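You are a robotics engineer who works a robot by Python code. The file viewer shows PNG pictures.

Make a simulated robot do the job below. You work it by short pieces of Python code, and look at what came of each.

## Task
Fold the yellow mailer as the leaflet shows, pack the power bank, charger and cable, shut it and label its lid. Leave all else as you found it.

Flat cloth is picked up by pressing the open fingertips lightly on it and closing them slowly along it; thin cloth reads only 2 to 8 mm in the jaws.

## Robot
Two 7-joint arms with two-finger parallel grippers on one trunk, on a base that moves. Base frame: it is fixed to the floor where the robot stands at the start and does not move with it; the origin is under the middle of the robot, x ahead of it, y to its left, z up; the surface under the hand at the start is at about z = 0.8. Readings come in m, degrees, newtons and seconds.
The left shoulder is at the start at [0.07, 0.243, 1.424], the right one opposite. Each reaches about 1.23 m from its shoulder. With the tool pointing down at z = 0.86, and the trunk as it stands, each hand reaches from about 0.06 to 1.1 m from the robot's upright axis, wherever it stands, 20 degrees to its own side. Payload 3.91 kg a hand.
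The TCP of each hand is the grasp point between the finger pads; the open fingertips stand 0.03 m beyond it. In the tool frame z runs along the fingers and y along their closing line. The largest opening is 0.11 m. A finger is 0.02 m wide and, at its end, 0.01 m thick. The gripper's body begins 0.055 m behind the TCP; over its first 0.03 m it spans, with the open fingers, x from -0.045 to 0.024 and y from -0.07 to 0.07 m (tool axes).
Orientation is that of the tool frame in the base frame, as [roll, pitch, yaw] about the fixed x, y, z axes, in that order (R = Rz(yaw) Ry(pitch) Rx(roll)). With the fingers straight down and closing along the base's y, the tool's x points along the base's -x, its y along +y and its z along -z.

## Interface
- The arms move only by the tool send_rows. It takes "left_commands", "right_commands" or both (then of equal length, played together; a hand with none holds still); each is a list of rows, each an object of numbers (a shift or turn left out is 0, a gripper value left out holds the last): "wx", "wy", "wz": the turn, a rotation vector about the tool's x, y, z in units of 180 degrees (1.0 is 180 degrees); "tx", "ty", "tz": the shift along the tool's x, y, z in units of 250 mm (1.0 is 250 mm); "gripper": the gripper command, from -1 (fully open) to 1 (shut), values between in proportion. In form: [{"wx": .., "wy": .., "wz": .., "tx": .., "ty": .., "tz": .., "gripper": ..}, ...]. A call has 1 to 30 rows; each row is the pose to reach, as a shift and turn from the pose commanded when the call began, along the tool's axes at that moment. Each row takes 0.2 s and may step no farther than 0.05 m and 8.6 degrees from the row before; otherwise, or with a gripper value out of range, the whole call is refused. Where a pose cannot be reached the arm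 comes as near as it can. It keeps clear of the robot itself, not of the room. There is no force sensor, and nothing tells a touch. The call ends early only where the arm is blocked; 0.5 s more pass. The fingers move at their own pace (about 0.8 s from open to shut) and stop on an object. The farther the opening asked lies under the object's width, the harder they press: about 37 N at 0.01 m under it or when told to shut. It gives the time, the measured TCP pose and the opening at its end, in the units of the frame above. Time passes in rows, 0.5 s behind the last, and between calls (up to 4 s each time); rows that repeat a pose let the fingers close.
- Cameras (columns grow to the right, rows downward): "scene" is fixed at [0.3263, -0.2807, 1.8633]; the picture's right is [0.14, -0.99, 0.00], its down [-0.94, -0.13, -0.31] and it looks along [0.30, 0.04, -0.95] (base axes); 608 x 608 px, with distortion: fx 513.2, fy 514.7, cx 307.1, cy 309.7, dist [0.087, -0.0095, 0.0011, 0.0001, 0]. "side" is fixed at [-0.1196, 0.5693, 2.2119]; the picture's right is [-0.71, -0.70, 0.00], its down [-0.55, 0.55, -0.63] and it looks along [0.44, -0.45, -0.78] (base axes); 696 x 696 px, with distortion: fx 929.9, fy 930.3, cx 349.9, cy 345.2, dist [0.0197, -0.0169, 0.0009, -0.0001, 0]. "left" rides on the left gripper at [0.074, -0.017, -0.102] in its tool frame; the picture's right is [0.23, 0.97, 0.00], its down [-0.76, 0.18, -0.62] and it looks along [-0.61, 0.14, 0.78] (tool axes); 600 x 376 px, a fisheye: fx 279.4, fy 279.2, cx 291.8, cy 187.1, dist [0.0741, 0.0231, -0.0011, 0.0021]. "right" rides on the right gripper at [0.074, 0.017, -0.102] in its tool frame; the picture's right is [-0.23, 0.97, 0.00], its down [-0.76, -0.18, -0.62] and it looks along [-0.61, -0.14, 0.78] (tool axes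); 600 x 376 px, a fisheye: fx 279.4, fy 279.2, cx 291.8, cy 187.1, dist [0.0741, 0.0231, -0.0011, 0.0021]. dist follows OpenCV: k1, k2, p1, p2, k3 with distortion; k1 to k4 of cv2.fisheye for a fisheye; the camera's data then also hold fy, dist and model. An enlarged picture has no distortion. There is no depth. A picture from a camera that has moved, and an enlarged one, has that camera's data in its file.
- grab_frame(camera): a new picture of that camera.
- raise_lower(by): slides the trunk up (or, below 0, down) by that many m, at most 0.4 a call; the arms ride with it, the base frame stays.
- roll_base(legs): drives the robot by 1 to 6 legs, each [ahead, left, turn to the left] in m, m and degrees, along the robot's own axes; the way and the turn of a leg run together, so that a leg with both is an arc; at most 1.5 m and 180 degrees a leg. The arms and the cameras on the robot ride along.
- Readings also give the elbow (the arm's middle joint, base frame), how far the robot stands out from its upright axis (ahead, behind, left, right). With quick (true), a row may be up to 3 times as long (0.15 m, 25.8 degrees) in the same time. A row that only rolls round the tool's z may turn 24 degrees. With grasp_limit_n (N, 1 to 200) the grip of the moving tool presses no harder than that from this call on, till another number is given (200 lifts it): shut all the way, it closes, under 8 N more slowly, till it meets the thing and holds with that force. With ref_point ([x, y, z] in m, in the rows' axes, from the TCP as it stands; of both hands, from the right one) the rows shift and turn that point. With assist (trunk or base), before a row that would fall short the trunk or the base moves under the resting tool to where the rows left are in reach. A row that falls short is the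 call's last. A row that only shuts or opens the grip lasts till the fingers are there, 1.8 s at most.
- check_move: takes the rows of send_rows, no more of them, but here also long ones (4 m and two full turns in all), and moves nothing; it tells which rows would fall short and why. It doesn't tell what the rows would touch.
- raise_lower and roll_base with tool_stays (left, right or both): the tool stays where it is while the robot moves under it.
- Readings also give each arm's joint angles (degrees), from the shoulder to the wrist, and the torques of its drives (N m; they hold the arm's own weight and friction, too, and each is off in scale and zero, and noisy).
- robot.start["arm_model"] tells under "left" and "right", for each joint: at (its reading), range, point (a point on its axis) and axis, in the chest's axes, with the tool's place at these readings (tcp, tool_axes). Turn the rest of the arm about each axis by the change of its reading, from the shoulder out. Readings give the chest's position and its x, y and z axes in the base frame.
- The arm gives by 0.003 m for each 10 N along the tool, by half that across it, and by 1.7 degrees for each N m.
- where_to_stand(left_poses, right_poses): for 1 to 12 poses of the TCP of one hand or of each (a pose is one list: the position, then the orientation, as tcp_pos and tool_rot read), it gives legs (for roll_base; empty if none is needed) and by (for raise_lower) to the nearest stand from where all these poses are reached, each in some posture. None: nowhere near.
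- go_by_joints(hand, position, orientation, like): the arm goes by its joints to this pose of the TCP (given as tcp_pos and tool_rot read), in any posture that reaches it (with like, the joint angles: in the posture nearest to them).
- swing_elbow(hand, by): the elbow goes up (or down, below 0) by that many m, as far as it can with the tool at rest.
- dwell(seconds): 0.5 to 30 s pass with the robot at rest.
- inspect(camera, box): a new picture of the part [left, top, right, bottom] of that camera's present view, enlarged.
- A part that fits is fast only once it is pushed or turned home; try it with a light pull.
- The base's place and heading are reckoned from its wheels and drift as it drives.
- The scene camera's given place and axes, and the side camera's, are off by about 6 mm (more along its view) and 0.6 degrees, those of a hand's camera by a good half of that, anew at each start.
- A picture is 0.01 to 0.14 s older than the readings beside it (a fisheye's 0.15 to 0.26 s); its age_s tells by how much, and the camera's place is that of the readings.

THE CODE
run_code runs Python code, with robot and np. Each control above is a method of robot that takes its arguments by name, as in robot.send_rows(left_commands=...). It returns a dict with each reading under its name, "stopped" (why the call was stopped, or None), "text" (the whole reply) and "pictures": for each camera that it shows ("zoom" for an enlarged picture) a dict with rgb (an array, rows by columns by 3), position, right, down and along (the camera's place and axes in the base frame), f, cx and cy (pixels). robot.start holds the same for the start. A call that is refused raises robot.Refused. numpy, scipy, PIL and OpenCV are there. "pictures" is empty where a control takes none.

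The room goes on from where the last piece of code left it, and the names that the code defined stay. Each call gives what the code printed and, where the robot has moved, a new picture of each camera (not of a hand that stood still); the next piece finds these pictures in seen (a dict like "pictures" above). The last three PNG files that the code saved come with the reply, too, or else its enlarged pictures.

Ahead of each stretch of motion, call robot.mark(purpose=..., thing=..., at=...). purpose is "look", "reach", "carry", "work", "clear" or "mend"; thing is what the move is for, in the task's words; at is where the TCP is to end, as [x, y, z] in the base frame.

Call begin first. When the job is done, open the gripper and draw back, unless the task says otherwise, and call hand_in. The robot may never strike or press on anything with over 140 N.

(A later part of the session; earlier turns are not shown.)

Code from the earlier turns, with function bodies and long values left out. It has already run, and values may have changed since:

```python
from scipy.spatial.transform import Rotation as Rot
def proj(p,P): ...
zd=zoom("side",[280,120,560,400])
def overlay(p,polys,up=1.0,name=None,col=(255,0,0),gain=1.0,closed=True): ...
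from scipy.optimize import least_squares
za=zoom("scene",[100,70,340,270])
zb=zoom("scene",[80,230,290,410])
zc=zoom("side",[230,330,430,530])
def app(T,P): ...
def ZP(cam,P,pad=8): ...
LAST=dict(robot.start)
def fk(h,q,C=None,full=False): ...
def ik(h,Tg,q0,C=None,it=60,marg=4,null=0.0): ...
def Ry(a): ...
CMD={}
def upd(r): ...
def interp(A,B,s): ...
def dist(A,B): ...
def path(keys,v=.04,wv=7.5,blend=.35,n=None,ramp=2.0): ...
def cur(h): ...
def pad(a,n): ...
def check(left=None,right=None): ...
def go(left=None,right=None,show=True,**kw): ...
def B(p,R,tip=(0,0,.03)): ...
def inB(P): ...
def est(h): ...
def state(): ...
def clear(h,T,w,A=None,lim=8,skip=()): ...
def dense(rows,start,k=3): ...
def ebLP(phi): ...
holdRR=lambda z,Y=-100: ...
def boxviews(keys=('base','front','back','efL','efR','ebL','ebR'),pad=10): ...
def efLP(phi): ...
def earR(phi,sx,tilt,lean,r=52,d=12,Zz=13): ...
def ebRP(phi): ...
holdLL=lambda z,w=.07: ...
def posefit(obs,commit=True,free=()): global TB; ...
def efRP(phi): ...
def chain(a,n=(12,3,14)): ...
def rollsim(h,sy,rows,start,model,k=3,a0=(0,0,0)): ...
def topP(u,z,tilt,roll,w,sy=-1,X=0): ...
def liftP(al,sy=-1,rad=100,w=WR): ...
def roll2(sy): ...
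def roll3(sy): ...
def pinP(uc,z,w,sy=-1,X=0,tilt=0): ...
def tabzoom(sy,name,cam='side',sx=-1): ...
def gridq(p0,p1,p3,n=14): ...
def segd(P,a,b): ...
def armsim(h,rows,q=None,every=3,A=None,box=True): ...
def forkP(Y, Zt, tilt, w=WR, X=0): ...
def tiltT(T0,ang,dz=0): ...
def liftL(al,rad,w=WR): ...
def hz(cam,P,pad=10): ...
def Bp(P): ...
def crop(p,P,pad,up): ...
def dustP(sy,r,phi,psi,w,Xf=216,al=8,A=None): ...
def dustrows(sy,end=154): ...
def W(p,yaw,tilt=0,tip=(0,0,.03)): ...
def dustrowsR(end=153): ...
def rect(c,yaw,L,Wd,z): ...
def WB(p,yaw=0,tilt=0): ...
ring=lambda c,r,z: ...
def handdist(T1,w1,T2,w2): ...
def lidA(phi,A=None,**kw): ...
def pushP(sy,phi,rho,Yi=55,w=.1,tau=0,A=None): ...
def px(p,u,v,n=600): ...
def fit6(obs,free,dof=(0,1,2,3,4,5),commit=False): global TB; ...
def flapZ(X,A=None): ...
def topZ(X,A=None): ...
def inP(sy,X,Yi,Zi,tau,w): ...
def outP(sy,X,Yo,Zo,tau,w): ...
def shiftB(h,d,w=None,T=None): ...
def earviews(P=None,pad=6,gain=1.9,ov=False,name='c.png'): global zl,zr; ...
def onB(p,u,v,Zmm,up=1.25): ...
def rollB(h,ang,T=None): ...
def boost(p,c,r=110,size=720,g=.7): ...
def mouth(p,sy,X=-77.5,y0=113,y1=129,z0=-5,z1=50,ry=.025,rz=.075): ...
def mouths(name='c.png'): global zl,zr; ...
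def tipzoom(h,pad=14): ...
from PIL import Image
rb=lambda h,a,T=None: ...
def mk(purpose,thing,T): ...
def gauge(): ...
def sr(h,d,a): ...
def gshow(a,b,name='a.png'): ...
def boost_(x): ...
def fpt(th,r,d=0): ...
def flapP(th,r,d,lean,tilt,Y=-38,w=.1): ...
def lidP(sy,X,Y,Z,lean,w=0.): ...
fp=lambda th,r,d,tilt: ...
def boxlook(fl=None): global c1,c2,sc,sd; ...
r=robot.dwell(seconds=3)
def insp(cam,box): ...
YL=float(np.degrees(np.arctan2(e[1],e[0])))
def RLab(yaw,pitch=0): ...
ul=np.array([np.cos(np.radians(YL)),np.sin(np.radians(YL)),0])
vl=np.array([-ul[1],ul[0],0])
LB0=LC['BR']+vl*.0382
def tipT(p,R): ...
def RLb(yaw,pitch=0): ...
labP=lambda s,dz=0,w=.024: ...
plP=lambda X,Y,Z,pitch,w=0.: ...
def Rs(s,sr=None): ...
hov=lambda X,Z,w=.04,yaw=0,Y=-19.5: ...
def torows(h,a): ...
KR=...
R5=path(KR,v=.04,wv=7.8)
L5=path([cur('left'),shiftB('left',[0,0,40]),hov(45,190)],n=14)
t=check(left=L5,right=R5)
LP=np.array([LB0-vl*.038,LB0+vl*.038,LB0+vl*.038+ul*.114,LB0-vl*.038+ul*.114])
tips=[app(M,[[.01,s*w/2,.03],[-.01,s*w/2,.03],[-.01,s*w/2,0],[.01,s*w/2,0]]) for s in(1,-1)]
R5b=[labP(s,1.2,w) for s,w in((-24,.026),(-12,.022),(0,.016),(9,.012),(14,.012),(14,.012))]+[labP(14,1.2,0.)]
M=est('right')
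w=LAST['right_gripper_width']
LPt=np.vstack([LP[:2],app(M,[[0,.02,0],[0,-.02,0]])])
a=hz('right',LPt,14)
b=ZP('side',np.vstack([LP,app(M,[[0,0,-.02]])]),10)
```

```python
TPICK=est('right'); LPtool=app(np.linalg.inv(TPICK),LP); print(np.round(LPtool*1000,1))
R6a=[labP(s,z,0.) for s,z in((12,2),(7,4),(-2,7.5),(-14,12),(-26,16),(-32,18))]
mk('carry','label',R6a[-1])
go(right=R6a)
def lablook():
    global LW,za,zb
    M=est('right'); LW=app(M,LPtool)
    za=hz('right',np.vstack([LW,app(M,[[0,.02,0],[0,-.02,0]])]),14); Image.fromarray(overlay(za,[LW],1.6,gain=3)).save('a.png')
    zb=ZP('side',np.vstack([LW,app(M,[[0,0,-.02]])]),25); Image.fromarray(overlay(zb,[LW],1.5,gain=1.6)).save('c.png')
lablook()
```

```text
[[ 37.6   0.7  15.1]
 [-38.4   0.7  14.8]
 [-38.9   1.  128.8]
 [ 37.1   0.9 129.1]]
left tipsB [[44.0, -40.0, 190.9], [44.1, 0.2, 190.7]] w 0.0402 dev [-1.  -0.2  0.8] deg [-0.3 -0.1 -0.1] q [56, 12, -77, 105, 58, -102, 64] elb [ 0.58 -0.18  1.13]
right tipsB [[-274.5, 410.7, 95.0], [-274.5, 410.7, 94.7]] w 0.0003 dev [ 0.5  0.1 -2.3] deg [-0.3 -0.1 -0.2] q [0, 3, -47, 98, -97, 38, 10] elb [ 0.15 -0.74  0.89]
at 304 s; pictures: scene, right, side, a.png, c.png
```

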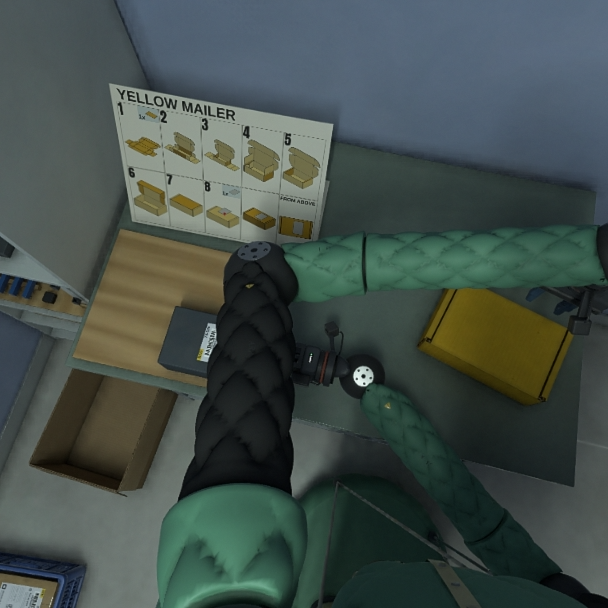

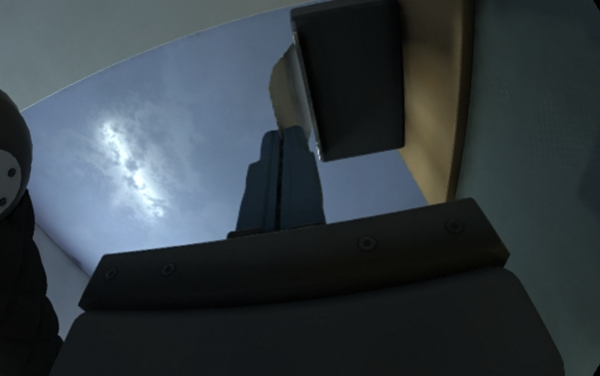

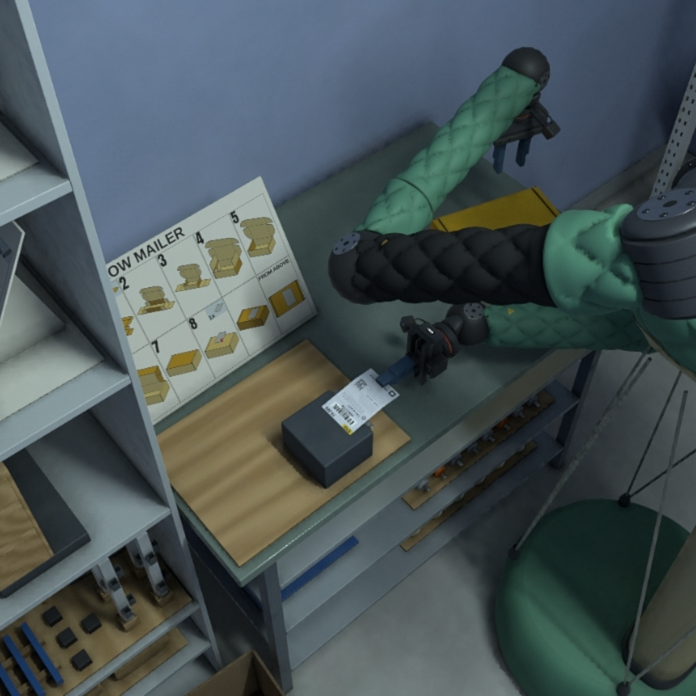

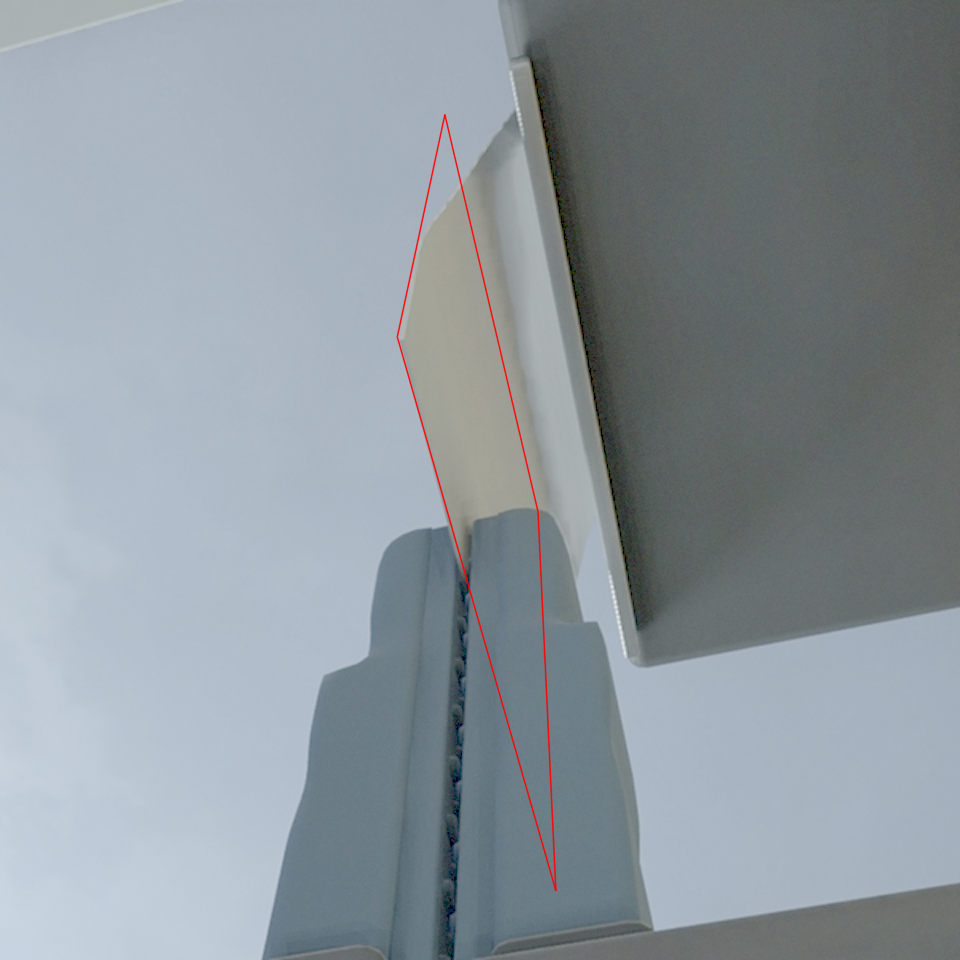

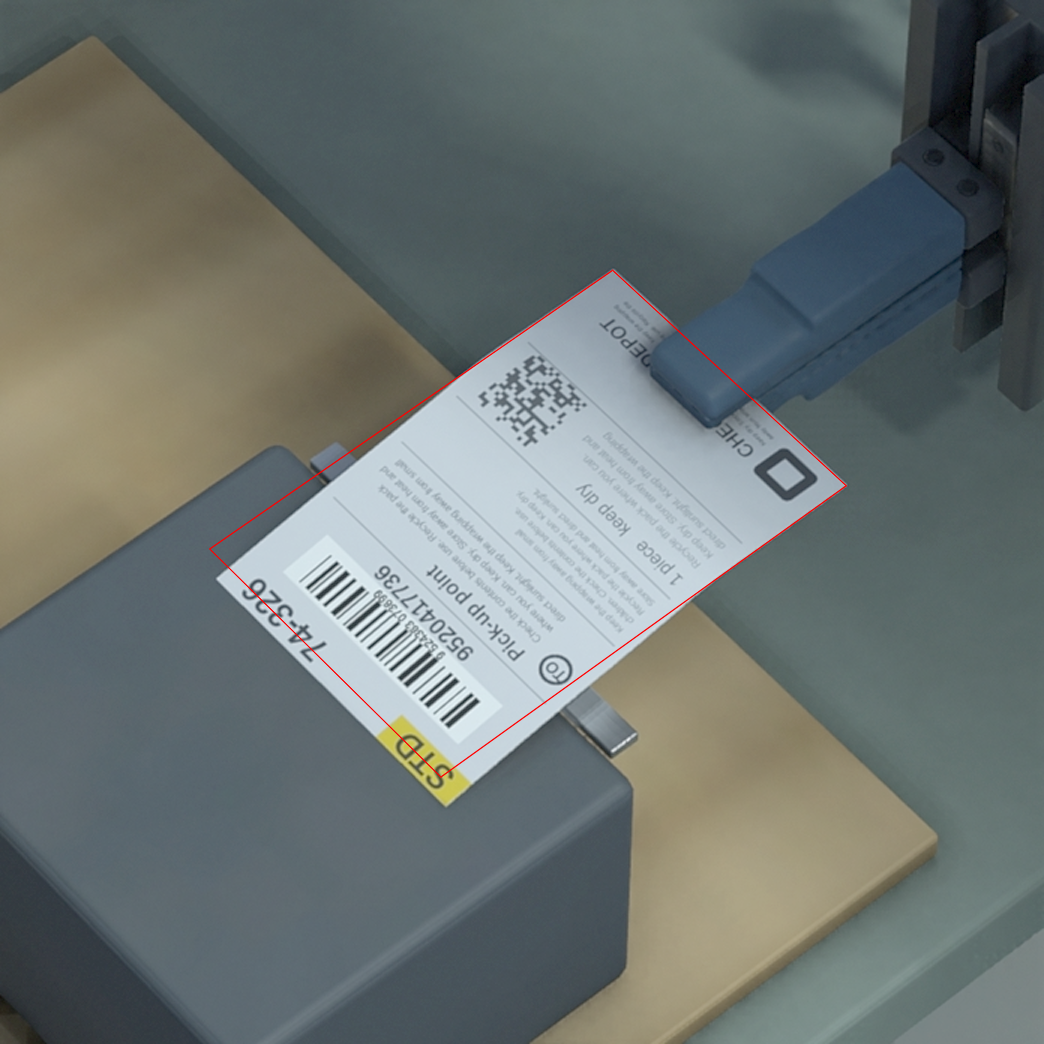

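```python
R6b=path([cur('right'),labP(-75,28,0.),(tipT(LB0+ul*(-.118)+[0.004,0,.05],RLb(YL-10)),0.)],v=.025)
print(len(R6b))
mk('carry','label',R6b[-1])
go(right=R6b)
def lablook(pad=30):
    global LW,za,zb
    M=est('right'); LW=app(M,LPtool)
    za=hz('right',np.vstack([LW,app(M,[[0,.05,0.1],[0,-.02,0]])]),14); Image.fromarray(overlay(za,[LW],1.6,gain=2.5)).save('a.png')
    zb=ZP('side',np.vstack([LW,app(M,[[0,0,-.02]])]),pad); Image.fromarray(overlay(zb,[LW],1.5,gain=1.6)).save('c.png')
lablook()
```

```text
6
left tipsB [[43.6, -41.4, 190.4], [43.7, -1.2, 190.2]] w 0.0402 dev [-1.4 -1.7  0.3] deg [-0.2 -0.1 -0.2] q [56, 12, -77, 105, 58, -102, 64] elb [ 0.58 -0.18  1.13]
right tipsB [[-246.9, 329.6, 127.1], [-246.9, 329.6, 126.8]] w 0.0003 dev [ 0.3  0.1 -2.1] deg [-0.4 -0.2 -0.1] q [-7, 8, -43, 111, -105, 32, 18] elb [ 0.09 -0.79  0.89]
at 306 s; pictures: scene, right, side, a.png, c.png
```

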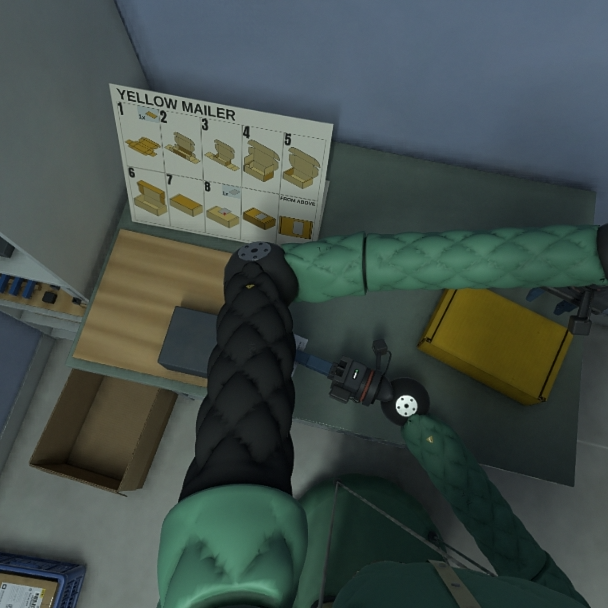

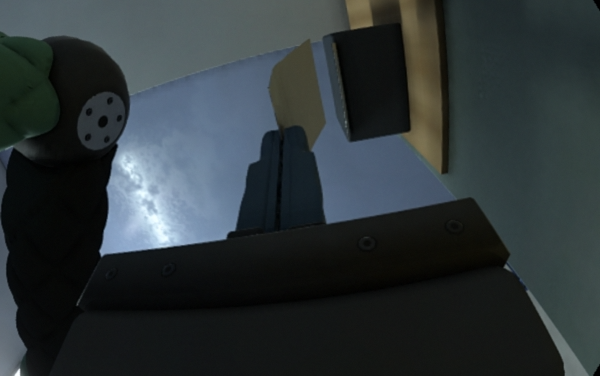

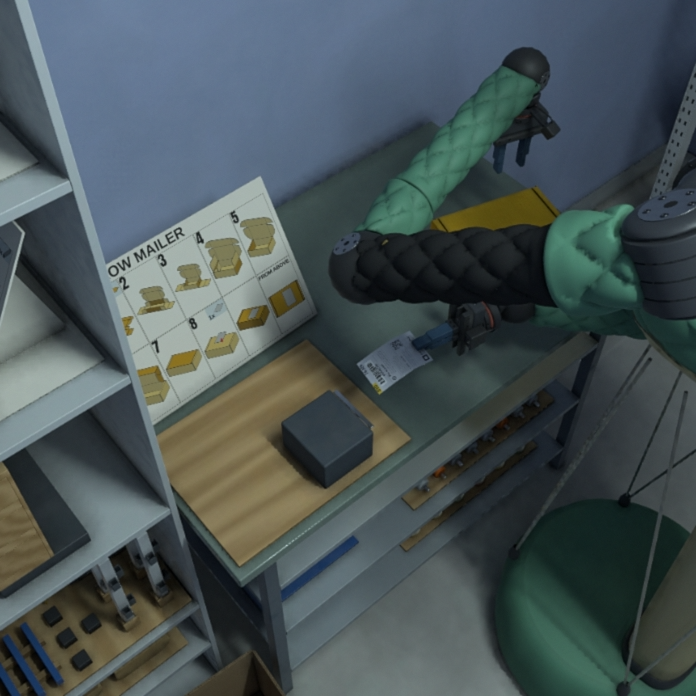

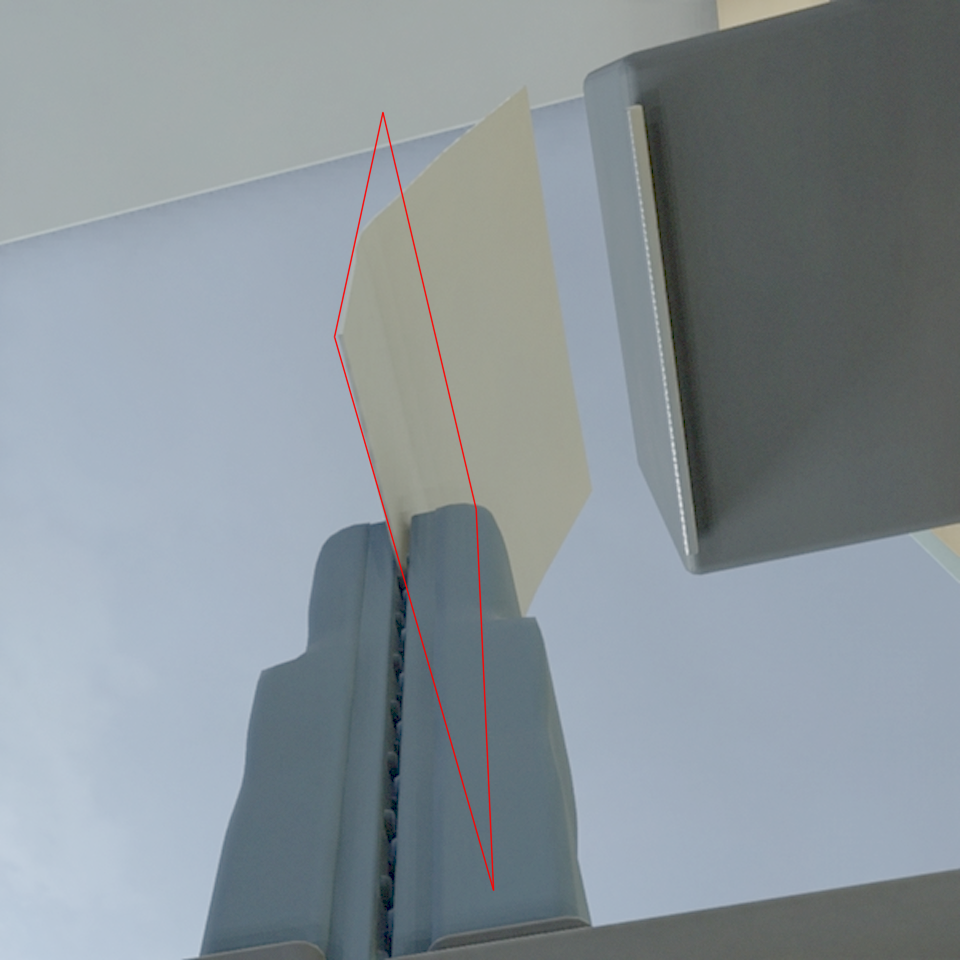

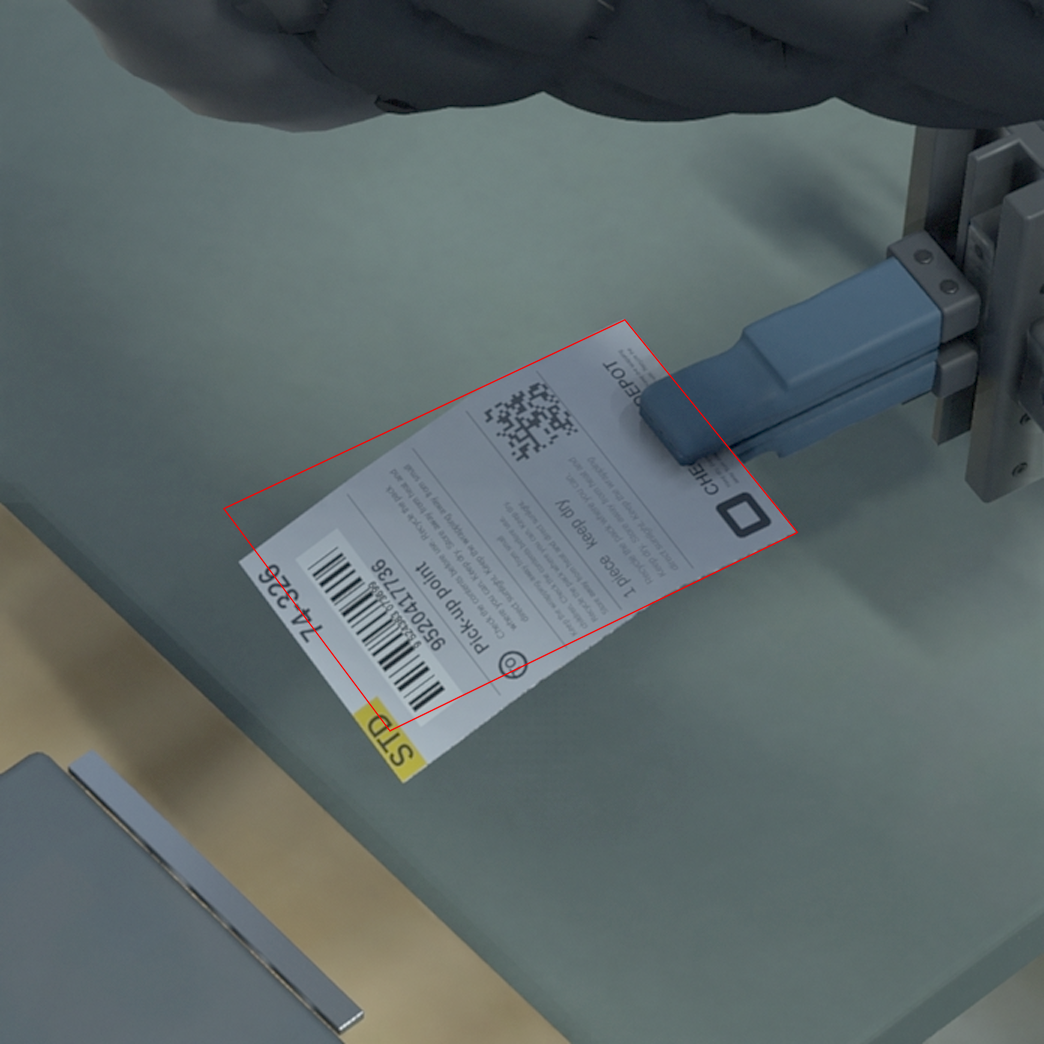

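```python
M=est('right')
def labpts(x):
    x0,y0,z0,yaw,a,th,Ltot=x
    # tool frame: +y is down, z along the fingers; rows: near +x, near -x, hinge +x, hinge -x, far +x, far -x
    t=np.radians(th); b=Ltot-a
    Q=np.array([[s*38,y,z] for y,z in((0,0),(0,a),(b*np.sin(t),a+b*np.cos(t))) for s in(1,-1)],float)
    return (Q@Ry(yaw).T+[x0,y0,z0])/1000
def pix(p,up,uv): return (np.array(uv,float)+.5)/up-.5
OB=[(za,1.6,0,(341,335),0),(za,1.6,2,(364,232),0),(za,1.6,4,(526,87),0),(za,1.6,5,(592,491),0),(zb,1.5,0,(625,320),1),(zb,1.5,1,(796,532),1),(zb,1.5,4,(238,561),1),(zb,1.5,5,(405,783),1)]
def res(x):
    Q=app(M,labpts(x[:7])); out=[]
    for p,up,i,uv,k in OB:
        s=np.linalg.norm(Q[i]-p['position'])/p['f']*1000
        out+=list((proj(p,Q[i:i+1])[0]-pix(p,up,uv))*s+(x[7:9] if k else 0))
    return np.r_[out,x[7:9]*.3,(x[6]-114)*.5]
s=least_squares(res,[0,0,15,0,38,19,114,0,0]); LX=s.x[:7]; print(np.round(s.x,2),np.round(s.fun,1))
print(np.round(labpts(LX)*1000,1))
```

```text
[ -1.37   1.07  17.36  -0.36  38.73  18.92 113.64   1.49  -1.83] [ 0.2  0.2 -0.1 -0.  -0.3 -0.5  0.1  0.5 -0.2 -0.1  0.2  0.   0.2  0.3 -0.3 -0.1  0.4 -0.5 -0.2]
[[ 36.6   1.1  17.6]
 [-39.4   1.1  17.1]
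 [ 36.4   1.1  56.3]
 [-39.6   1.1  55.9]
 [ 35.9  25.4 127.2]
 [-40.1  25.4 126.7]]
at 306 s; pictures: none, as the robot has not moved
```

```python
HT=labpts(LX)[2:4].mean(0); BL=LX[6]-LX[4]; ZLID=77.6; YT=-19.5; XF=57.
def hingeP(X,Z,al,w=0.,Y=None,yaw=0.): return (B([X,YT if Y is None else Y,Z],RLb(yaw,al)@Ry(-LX[3]),HT),w)
def layP(phi,al,dz=0,**k): return hingeP(XF-BL*np.cos(np.radians(phi)),ZLID+.5+dz+BL*np.sin(np.radians(phi)),al,**k)
HOV=layP(24,5,14)
print(np.round(inB(app(HOV[0],labpts(LX))),1))
KC=[cur('right'),(tipT([0.53,-0.37,0.942],RLb(35)),0.),hingeP(-35,138,2,Y=25,yaw=10),HOV]
R7=path(KC,v=.04,wv=7.0); print(len(R7))
q2=armsim('right',R7+[layP(24,5),layP(16,14),layP(8,23),layP(0,32)],every=3)
for T,w in R7:
    Q=inB(app(T,labpts(LX))); print(np.round(Q[4:].mean(0)),clear('right',T,w,lim=20),handdist(CMD['left'],.04,T,w))
for X in (20,30,35): print(X,handdist(*hov(X,76),*layP(0,32)),handdist(*hov(X,76,yaw=-20),*layP(0,32)))
print(clear('right',*layP(0,32)))
check(right=R7+[layP(24,5),layP(16,14),layP(8,23),layP(0,32)])
```

```text
[[-50.  -57.5 125.9]
 [-50.   18.5 125.9]
 [-11.4 -57.5 122.6]
 [-11.4  18.5 122.6]
 [ 57.  -57.5  92.2]
 [ 57.   18.5  92.2]]
16
0 [-7, 8, -42, 111, -104, 31, 18] e0.000 elb [ 0.09 -0.79  0.89] minz 80 {}
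3 [-18, 6, -35, 117, -118, 21, 23] e0.000 elb [-0.01 -0.77  0.9 ] minz 85 {}
6 [-29, -2, -27, 121, -127, 12, 23] e0.000 elb [-0.11 -0.7   0.94] minz 90 {}
9 [-36, -12, -19, 123, -131, 4, 22] e0.000 elb [-0.15 -0.61  0.98] minz 92 {}
12 [-37, -22, -10, 123, -117, -5, 4] e0.000 elb [-0.14 -0.52  1.  ] minz 92 {}
15 [-34, -22, -8, 122, -98, -17, -13] e0.000 elb [-0.12 -0.52  0.99] minz 84 {}
18 [-32, -18, -11, 126, -55, -35, -54] e0.000 elb [-0.11 -0.56  0.97] minz 70 {}
19 [-29, -17, -12, 128, -45, -47, -62] e0.000 elb [-0.09 -0.57  0.96] minz 66 {}
[-254.  421.  104.] [] (228, 'ball/cam')
[-237.  406.  106.] [] (230, 'ball/cam')
[-214.  385.  107.] [] (224, 'cam/tip+1')
[-191.  362.  109.] [] (215, 'cam/tip+1')
[-168.  337.  111.] [] (212, 'cam/tip+1')
[-144.  310.  112.] [] (213, 'cam/tip+1')
[-119.  279.  113.] [] (216, 'cam/tip+1')
[-94. 246. 113.] [] (218, 'cam/tip+1')
[-68. 211. 113.] [] (212, 'body/cam')
[-43. 174. 113.] [] (185, 'tip-1/tip+1')
[-19. 136. 112.] [] (157, 'tip-1/tip+1')
[  4.  97. 112.] [] (131, 'tip-1/tip+1')
[ 24.  57. 110.] [] (110, 'tip-1/tip+1')
[ 42.  18. 105.] [] (97, 'tip-1/tip+1')
[ 53. -10.  95.] [] (92, 'tip-1/tip+1')
[ 57. -20.  92.] [] (90, 'tip-1/tip-1')
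20 (24, 'body/cam') (24, 'body/cam')
30 (32, 'body/cam') (31, 'body/cam')
35 (36, 'body/cam') (35, 'body/cam')
['lid/tip+1 6.7']
check: right hand would fall short: row 8, 9, 10, 11, 12, 13, 14, 15, 16, 17, 18, 19, 20 (row 8: the arm would meet the robot's body; short by 0.025 m and 7.0 degrees; another posture of the arm reaches the last pose; with assist the robot looks for a place from which the rows are in reach)
at 306 s; pictures: scene, side
```

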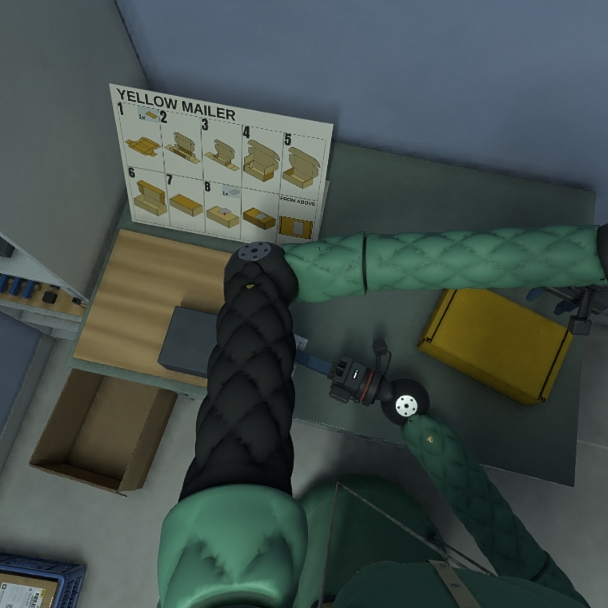

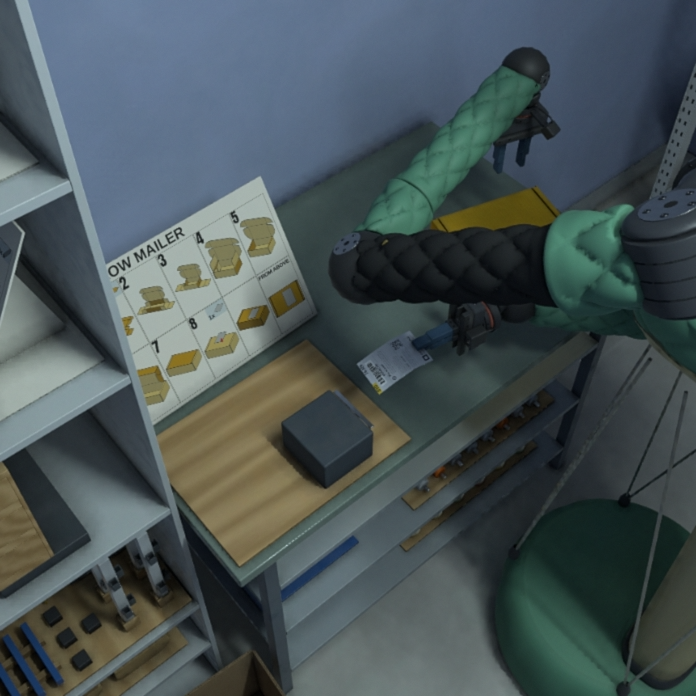

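```python
q0=np.array(LAST['right_joint angles'],float)
HOV=layP(24,5,16)
for seed in ([-7,29,-52,119,-71,-78,-4],[-18,18,-38,119,-77,-63,-8],[5,35,-67,119,-64,-91,2]):
    qg,e=ik('right',HOV[0],seed); print('goal',np.round(qg),e)
    for s_ in np.linspace(0,1,11):
        q=q0+(qg-q0)*s_; T,pts,_=fk('right',q,None,True); Q=inB(app(T,labpts(LX)))
        print('  ',np.round(Q[4:].mean(0)),'low',round(Q[:,2].min()),'tip',np.round(inB(app(T,[[0,0,.03]]))[0]),'down',np.round(T[:3,1],2),clear('right',T,0.,lim=25),handdist(CMD['left'],.04,T,0.)[0],np.round(pts[3],2))
    armsim('right',[layP(24,5),layP(16,14),layP(8,23),layP(0,32),hingeP(-70,110,32)],q=qg,every=2)
```

```text
goal [ -6.  29. -51. 123. -71. -79.  -6.] 2.6789354438429005e-06
   [-266.  425.  104.] low 104 tip [-254.  329.  131.] down [ 0.01 -0.01 -1.  ] [] 230 [ 0.09 -0.79  0.89]
   [-219.  415.  128.] low 127 tip [-222.  317.  147.] down [ 0.04  0.05 -1.  ] [] 229 [ 0.09 -0.81  0.89]
   [-170.  396.  147.] low 146 tip [-189.  298.  160.] down [ 0.07  0.1  -0.99] [] 206 [ 0.09 -0.82  0.89]
   [-122.  367.  160.] low 159 tip [-156.  273.  169.] down [ 0.1   0.12 -0.99] [] 183 [ 0.09 -0.84  0.9 ]
   [-76. 330. 166.] low 165 tip [-126.  243.  174.] down [ 0.12  0.14 -0.98] [] 167 [ 0.09 -0.86  0.9 ]
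   [-34. 285. 166.] low 164 tip [-98. 208. 174.] down [ 0.12  0.14 -0.98] [] 161 [ 0.09 -0.88  0.91]
   [  2. 233. 160.] low 157 tip [-74. 168. 170.] down [ 0.11  0.12 -0.99] [] 158 [ 0.09 -0.9   0.91]
   [ 30. 175. 148.] low 144 tip [-55. 124. 163.] down [ 0.09  0.1  -0.99] [] 136 [ 0.09 -0.92  0.92]
   [ 49. 113. 132.] low 129 tip [-43.  77. 152.] down [ 0.05  0.08 -1.  ] [] 98 [ 0.1  -0.93  0.92]
   [ 58.  48. 113.] low 111 tip [-36.  29. 140.] down [-0.01  0.05 -1.  ] [] 81 [ 0.1  -0.95  0.93]
   [ 57. -19.  94.] low 94 tip [-37. -21. 128.] down [-0.08  0.03 -1.  ] [] 89 [ 0.1  -0.97  0.94]
0 [-6, 29, -51, 121, -72, -79, -5] e0.000 elb [ 0.1  -0.97  0.94] minz 70 {}
2 [-7, 27, -47, 126, -52, -81, -15] e0.000 elb [ 0.09 -0.96  0.93] minz 70 {}
4 [-9, 25, -47, 133, -45, -88, -22] e0.000 elb [ 0.07 -0.94  0.93] minz 98 {}
goal [-17.  18. -37. 123. -77. -64. -11.] 2.2267789465522e-06
   [-266.  425.  104.] low 104 tip [-254.  329.  131.] down [ 0.01 -0.01 -1.  ] [] 230 [ 0.09 -0.79  0.89]
   [-218.  414.  126.] low 125 tip [-221.  316.  146.] down [ 0.04  0.05 -1.  ] [] 229 [ 0.08 -0.8   0.89]
   [-168.  394.  143.] low 143 tip [-187.  297.  157.] down [ 0.07  0.09 -0.99] [] 205 [ 0.07 -0.81  0.89]
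   [-119.  364.  155.] low 155 tip [-154.  271.  166.] down [ 0.1   0.11 -0.99] [] 182 [ 0.06 -0.82  0.89]
   [-72. 326. 161.] low 160 tip [-123.  240.  170.] down [ 0.11  0.12 -0.99] [] 166 [ 0.05 -0.83  0.9 ]
   [-31. 280. 161.] low 159 tip [-96. 204. 171.] down [ 0.12  0.11 -0.99] [] 160 [ 0.04 -0.83  0.9 ]
   [  4. 227. 156.] low 153 tip [-72. 164. 167.] down [ 0.11  0.1  -0.99] [] 157 [ 0.03 -0.84  0.9 ]
   [ 32. 169. 145.] low 143 tip [-54. 120. 161.] down [ 0.09  0.08 -0.99] [] 132 [ 0.02 -0.85  0.91]
   [ 50. 108. 131.] low 129 tip [-42.  74. 152.] down [ 0.05  0.06 -1.  ] [] 95 [ 0.02 -0.86  0.91]
   [ 59.  45. 113.] low 112 tip [-36.  27. 140.] down [-0.01  0.04 -1.  ] [] 80 [ 0.01 -0.87  0.92]
   [ 57. -20.  94.] low 94 tip [-37. -21. 128.] down [-0.08  0.03 -1.  ] [] 89 [-0.   -0.88  0.92]
0 [-18, 18, -37, 121, -78, -64, -9] e0.000 elb [-0.   -0.88  0.92] minz 70 {}
2 [-18, 15, -34, 126, -56, -68, -26] e0.000 elb [-0.01 -0.86  0.92] minz 70 {}
4 [-21, 13, -35, 133, -50, -76, -34] e0.000 elb [-0.03 -0.83  0.92] minz 98 {}
goal [  7.  36. -66. 123. -65. -92.  -1.] 3.4607211612208793e-06
   [-266.  425.  104.] low 104 tip [-254.  329.  131.] down [ 0.01 -0.01 -1.  ] [] 230 [ 0.09 -0.79  0.89]
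   [-222.  420.  134.] low 133 tip [-224.  321.  152.] down [ 0.04  0.06 -1.  ] [] 229 [ 0.1  -0.81  0.89]
   [-176.  404.  157.] low 157 tip [-193.  306.  169.] down [ 0.07  0.11 -0.99] [] 212 [ 0.11 -0.84  0.89]
   [-130.  379.  173.] low 172 tip [-163.  284.  180.] down [ 0.1   0.15 -0.98] [] 191 [ 0.13 -0.86  0.9 ]
   [-86. 345. 180.] low 177 tip [-133.  256.  186.] down [ 0.11  0.17 -0.98] [] 174 [ 0.14 -0.88  0.91]
   [-44. 302. 178.] low 175 tip [-105.  223.  185.] down [ 0.12  0.18 -0.98] [] 165 [ 0.15 -0.91  0.91]
   [ -8. 251. 169.] low 164 tip [-81. 183. 179.] down [ 0.11  0.17 -0.98] [] 162 [ 0.16 -0.93  0.92]
   [ 22. 193. 153.] low 149 tip [-61. 139. 168.] down [ 0.08  0.14 -0.99] [] 149 [ 0.17 -0.95  0.93]
   [ 44. 128. 134.] low 130 tip [-46.  89. 155.] down [ 0.04  0.11 -0.99] [] 107 [ 0.18 -0.98  0.94]
   [ 56.  56. 113.] low 110 tip [-38.  36. 141.] down [-0.01  0.07 -1.  ] [] 83 [ 0.19 -1.    0.96]
   [ 57. -20.  94.] low 94 tip [-37. -21. 128.] down [-0.08  0.03 -1.  ] [] 89 [ 0.2  -1.02  0.97]
0 [6, 35, -67, 121, -65, -92, 0] e0.000 elb [ 0.19 -1.02  0.97] minz 70 {}
2 [6, 35, -62, 126, -46, -92, -6] e0.000 elb [ 0.19 -1.02  0.97] minz 70 {}
4 [4, 34, -61, 133, -40, -99, -11] e0.000 elb [ 0.18 -1.01  0.96] minz 98 {}
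at 306 s; pictures: none, as the robot has not moved
```

```python
HOV=layP(24,5,32)
qg,e=ik('right',HOV[0],[-7,29,-52,119,-71,-78,-4]); print(np.round(qg),e)
mk('carry','label',layP(0,32))
r=robot.go_by_joints(hand='right',position=[float(x) for x in HOV[0][:3,3]],orientation=[float(x) for x in Rot.from_matrix(HOV[0][:3,:3]).as_euler('xyz',degrees=True)],like=[float(x) for x in qg])
upd(r); print(r['stopped'], r['text'][:300]); CMD['right']=HOV[0].copy(); state()
```

```text
[ -6.  29. -51. 124. -70. -80.  -8.] 9.636492274455326e-06
Traceback (most recent call last):
  File "code166", line 4, in <module>
    r=robot.go_by_joints(hand='right',position=[float(x) for x in HOV[0][:3,3]],orientation=[float(x) for x in Rot.from_matrix(HOV[0][:3,:3]).as_euler('xyz',degrees=True)],like=[float(x) for x in qg])
Refused: it found no way there; nothing moved
at 306 s; pictures: scene, side
```

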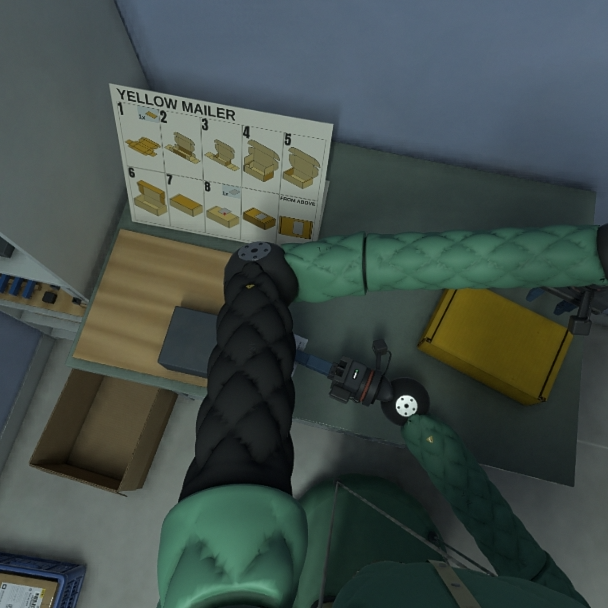

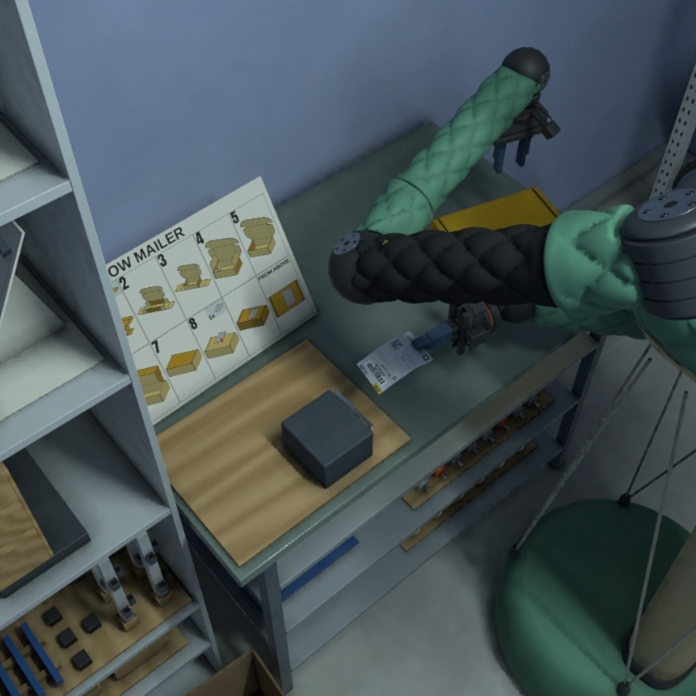

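```python
def jpath(qg,Tend,n=16):
    Tf0=fk('right',q0,None,True)[0]; Tf1=fk('right',qg,None,True)[0]; out=[]
    t=np.arange(n)+.5; vel=np.minimum(1,np.minimum(t,n-t)/2); ss=np.cumsum(vel)/vel.sum()
    for s_ in ss:
        T=fk('right',q0+(qg-q0)*s_,None,True)[0]
        out.append((T@interp(np.linalg.inv(Tf0)@CMD['right'],np.linalg.inv(Tf1)@Tend,s_),0.))
    return out
tail=[layP(24,5),layP(16,14),layP(8,23),layP(0,32)]
R7=jpath(qg,HOV[0]); print(max(dist(a[0],b[0])[1] for a,b in zip(R7[:-1],R7[1:])),max(dist(a[0],b[0])[0] for a,b in zip(R7[:-1],R7[1:])))
armsim('right',R7+tail,every=3)
check(right=R7+tail)
```

```text
7.537751695921764 0.03158670267287929
0 [-7, 8, -42, 110, -102, 31, 17] e0.000 elb [ 0.09 -0.79  0.89] minz 81 {}
3 [-13, 6, -36, 113, -95, 19, 5] e0.000 elb [ 0.04 -0.77  0.89] minz 98 {}
6 [-21, -1, -27, 116, -83, 10, -13] e0.000 elb [-0.03 -0.7   0.91] minz 108 {}
9 [-29, -16, -15, 119, -78, 9, -28] e0.000 elb [-0.09 -0.57  0.96] minz 110 {}
12 [-31, -16, -14, 122, -98, -11, -9] e0.000 elb [-0.11 -0.57  0.96] minz 107 {}
15 [-34, -22, -9, 124, -93, -18, -20] e0.000 elb [-0.12 -0.52  0.99] minz 102 {}
18 [-32, -18, -11, 126, -55, -35, -54] e0.000 elb [-0.11 -0.55  0.97] minz 70 {}
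19 [-29, -17, -12, 128, -45, -47, -62] e0.000 elb [-0.09 -0.57  0.96] minz 66 {}
check: every row is in reach
at 306 s; pictures: scene, side
```

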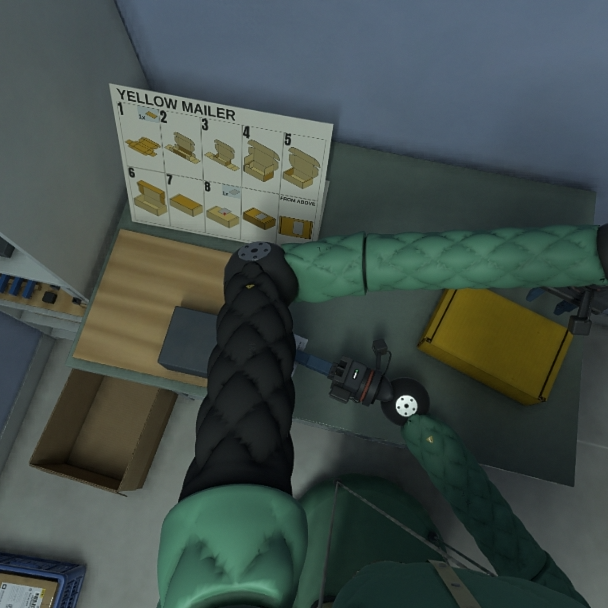

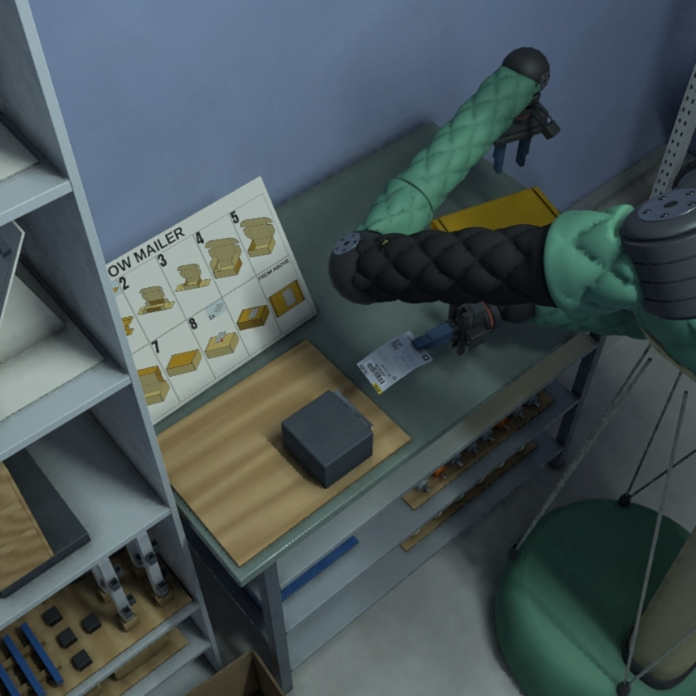

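```python
mk('carry','label',layP(0,32))
go(right=R7)
def lidlook():
    global LW,za,zb,zc,zd
    M=est('right'); LW=app(M,labpts(LX)); pol=[LW[[0,1,3,2]],LW[[2,3,5,4]]]
    lidp=Bp([[78.5,110.5,77.6],[78.5,-110.5,77.6],[-80,-110.5,77.6],[-80,110.5,77.6]]); tg=Bp([[57,YT+38,77.6],[57,YT-38,77.6],[-57,YT-38,77.6],[-57,YT+38,77.6]])
    za=hz('left',Bp([[80,128,78],[80,-128,78],[0,128,78],[0,-128,78]]),6); Image.fromarray(overlay(za,pol+[lidp,tg],2,gain=1.8)).save('a.png')
    zb=hz('right',np.vstack([LW,tg]),14); Image.fromarray(overlay(zb,pol+[lidp,tg],1.8,gain=2.2)).save('b.png')
    zc=ZP('scene',lidp,14); Image.fromarray(overlay(zc,pol+[lidp,tg],2,gain=1.6)).save('c.png')
lidlook()
```

```text
STOPPED None clock: 309.6
left_tcp_pos: [0.6564, -0.6647, 1.0231]
left_tool_rot: [-179.8, 0.2, 158.3]
left_gripper_width: 0.0402
left_joint angles: [55.6, 11.9, -76.6, 104.6, 57.7, -102.1, 63.5]
left_joint torques: [39.2, -8.96, 16.9, 13.22, -0.06, -0.41, -0.06]
left_elbow: [0.5774, -0.175, 1.13]
right_tcp_pos: [0.5889, -0.4619, 0.9789]
right_tool_rot: [-80.7, 4.9, -73.4]
right_gripper_width: 0.0003
right_joint angles: [-22.9, -0.4, -26.8, 119.1, -109.4, -7.3, 12.5]
right_joint torques: [-2.02, -6.35, -9.08, 20.62, -0.06, 0.61, 0.12]
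right_elbow: [-0.0518, -0.7161, 0.9178]
right hand out of reach, approached as far as the arm can: row 10 (row 10: the arm would meet the robot's body; short by 0.014 m and 4.0 degrees)
right joints allow a turn about the tool's z of: [170.0, 0.0]
trunk travel left (down, up): [-0.87, 0.07]
robot x, y, heading: [0.0568, -0.4904, -0.2]
stands out: [0.648, 0.27, 0.392, 0.319]
chest position: [0.0669, -0.4928, 1.4229]
chest axes: [[1.0, -0.0018, -0.0056], [0.0018, 1.0, -0.0001], [0.0056, 0.0001, 1.0]]
left tipsB [[43.6, -41.0, 190.3], [43.7, -0.8, 190.1]] w 0.0402 dev [-1.4 -1.3  0.2] deg [-0.2 -0.1 -0.2] q [56, 12, -77, 105, 58, -102, 64] elb [ 0.58 -0.18  1.13]
right tipsB [[-69.2, 161.9, 180.8], [-69.2, 162.0, 180.5]] w 0.0003 dev [ 151.1 -155.6   46.5] deg [ 10.9   0.9 -58.6] q [-23, 0, -27, 119, -109, -7, 12] elb [-0.05 -0.72  0.92]
Traceback (most recent call last):
  File "code168", line 2, in <module>
    go(right=R7)
    ~~^^^^^^^^^^
  File "code15", line 55, in go
    print('STOPPED',r['stopped'],r['text']); state(); raise RuntimeError('stopped')
                                                      ^^^^^^^^^^^^^^^^^^^^^^^^^^^^^
RuntimeError: stopped
at 310 s; pictures: scene, right, side
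```

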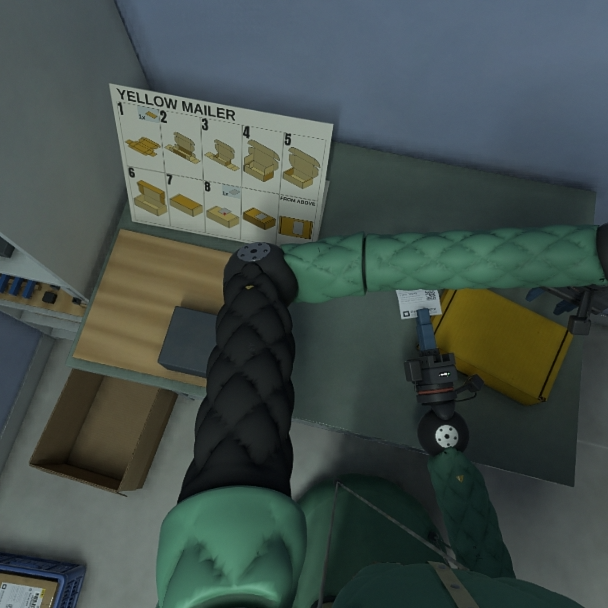

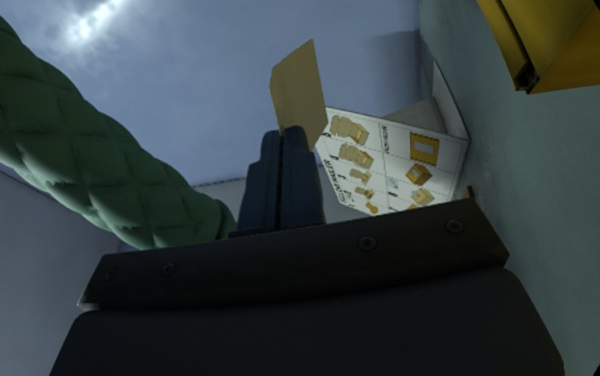

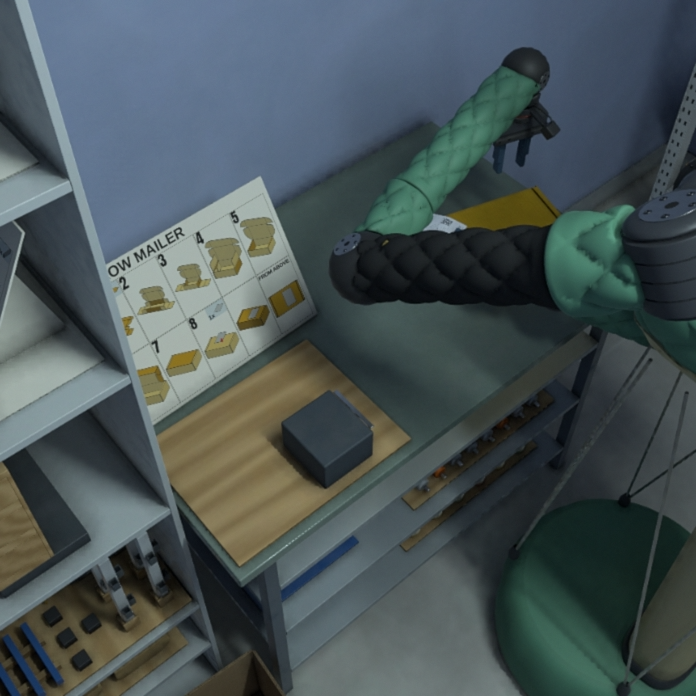

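```python
CMD['right']=est('right')
q0=np.array(LAST['right_joint angles'],float)
HOV=layP(24,5,45)
qg,e=ik('right',HOV[0],[-7,29,-52,119,-71,-78,-4]); print(np.round(qg),e)
for s_ in np.linspace(0,1,9):
    q=q0+(qg-q0)*s_; T,pts,_=fk('right',q,None,True); Q=inB(app(T,labpts(LX)))
    print('  ',np.round(Q[4:].mean(0)),'low',round(Q[:,2].min()),'tip',np.round(inB(app(T,[[0,0,.03]]))[0]),'down',np.round(T[:3,1],2),clear('right',T,0.,lim=25),handdist(CMD['left'],.04,T,0.)[0],np.round(pts[3],2))
def gbj(h,T,like):
    r=robot.go_by_joints(hand=h,position=[float(x) for x in T[:3,3]],orientation=[float(x) for x in Rot.from_matrix(T[:3,:3]).as_euler('xyz',degrees=True)],like=[float(x) for x in like])
    upd(r); CMD[h]=T.copy(); print(r['stopped'], r['text']); state(); return r
```

```text
[ -6.  29. -51. 126. -70. -80. -10.] 2.1700321448004583e-05
   [ -1. 228. 176.] low 173 tip [-77. 165. 185.] down [ 0.14  0.12 -0.98] [] 159 [-0.05 -0.71  0.91]
   [ 14. 206. 196.] low 192 tip [-68. 149. 201.] down [ 0.18  0.14 -0.97] [] 150 [-0.04 -0.74  0.91]
   [ 27. 182. 207.] low 202 tip [-59. 131. 210.] down [ 0.2   0.15 -0.97] [] 129 [-0.02 -0.78  0.9 ]
   [ 38. 155. 209.] low 204 tip [-52. 111. 213.] down [ 0.2   0.15 -0.97] [] 111 [ 0.   -0.81  0.9 ]
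   [ 47. 126. 202.] low 197 tip [-46.  89. 210.] down [ 0.18  0.14 -0.97] [] 98 [ 0.02 -0.84  0.9 ]
   [ 54.  95. 189.] low 183 tip [-41.  66. 201.] down [ 0.14  0.13 -0.98] [] 84 [ 0.04 -0.88  0.91]
   [ 58.  61. 170.] low 165 tip [-38.  40. 189.] down [ 0.08  0.1  -0.99] [] 74 [ 0.06 -0.91  0.92]
   [ 59.  23. 147.] low 145 tip [-37.  11. 174.] down [ 0.01  0.07 -1.  ] [] 71 [ 0.08 -0.94  0.93]
   [ 57. -19. 123.] low 123 tip [-37. -21. 157.] down [-0.08  0.03 -1.  ] [] 76 [ 0.1  -0.97  0.94]
at 310 s; pictures: none, as the robot has not moved
```

```python
mk('mend','label',layP(0,32))
done=False
for dz,seed in ((32,[-7,29,-52,119,-71,-78,-4]),(32,[-18,18,-38,119,-77,-63,-8])):
    HOV=layP(24,5,dz); qg,e=ik('right',HOV[0],seed)
    try:
        gbj('right',HOV[0],qg); done=True; break
    except robot.Refused as ex: print(dz,np.round(qg),ex)
```

```text
32 [ -6.  29. -51. 124. -70. -80.  -8.] it found no way there; nothing moved
32 [-17.  18. -37. 124. -76. -64. -13.] it found no way there; nothing moved
at 310 s; pictures: scene, side
```

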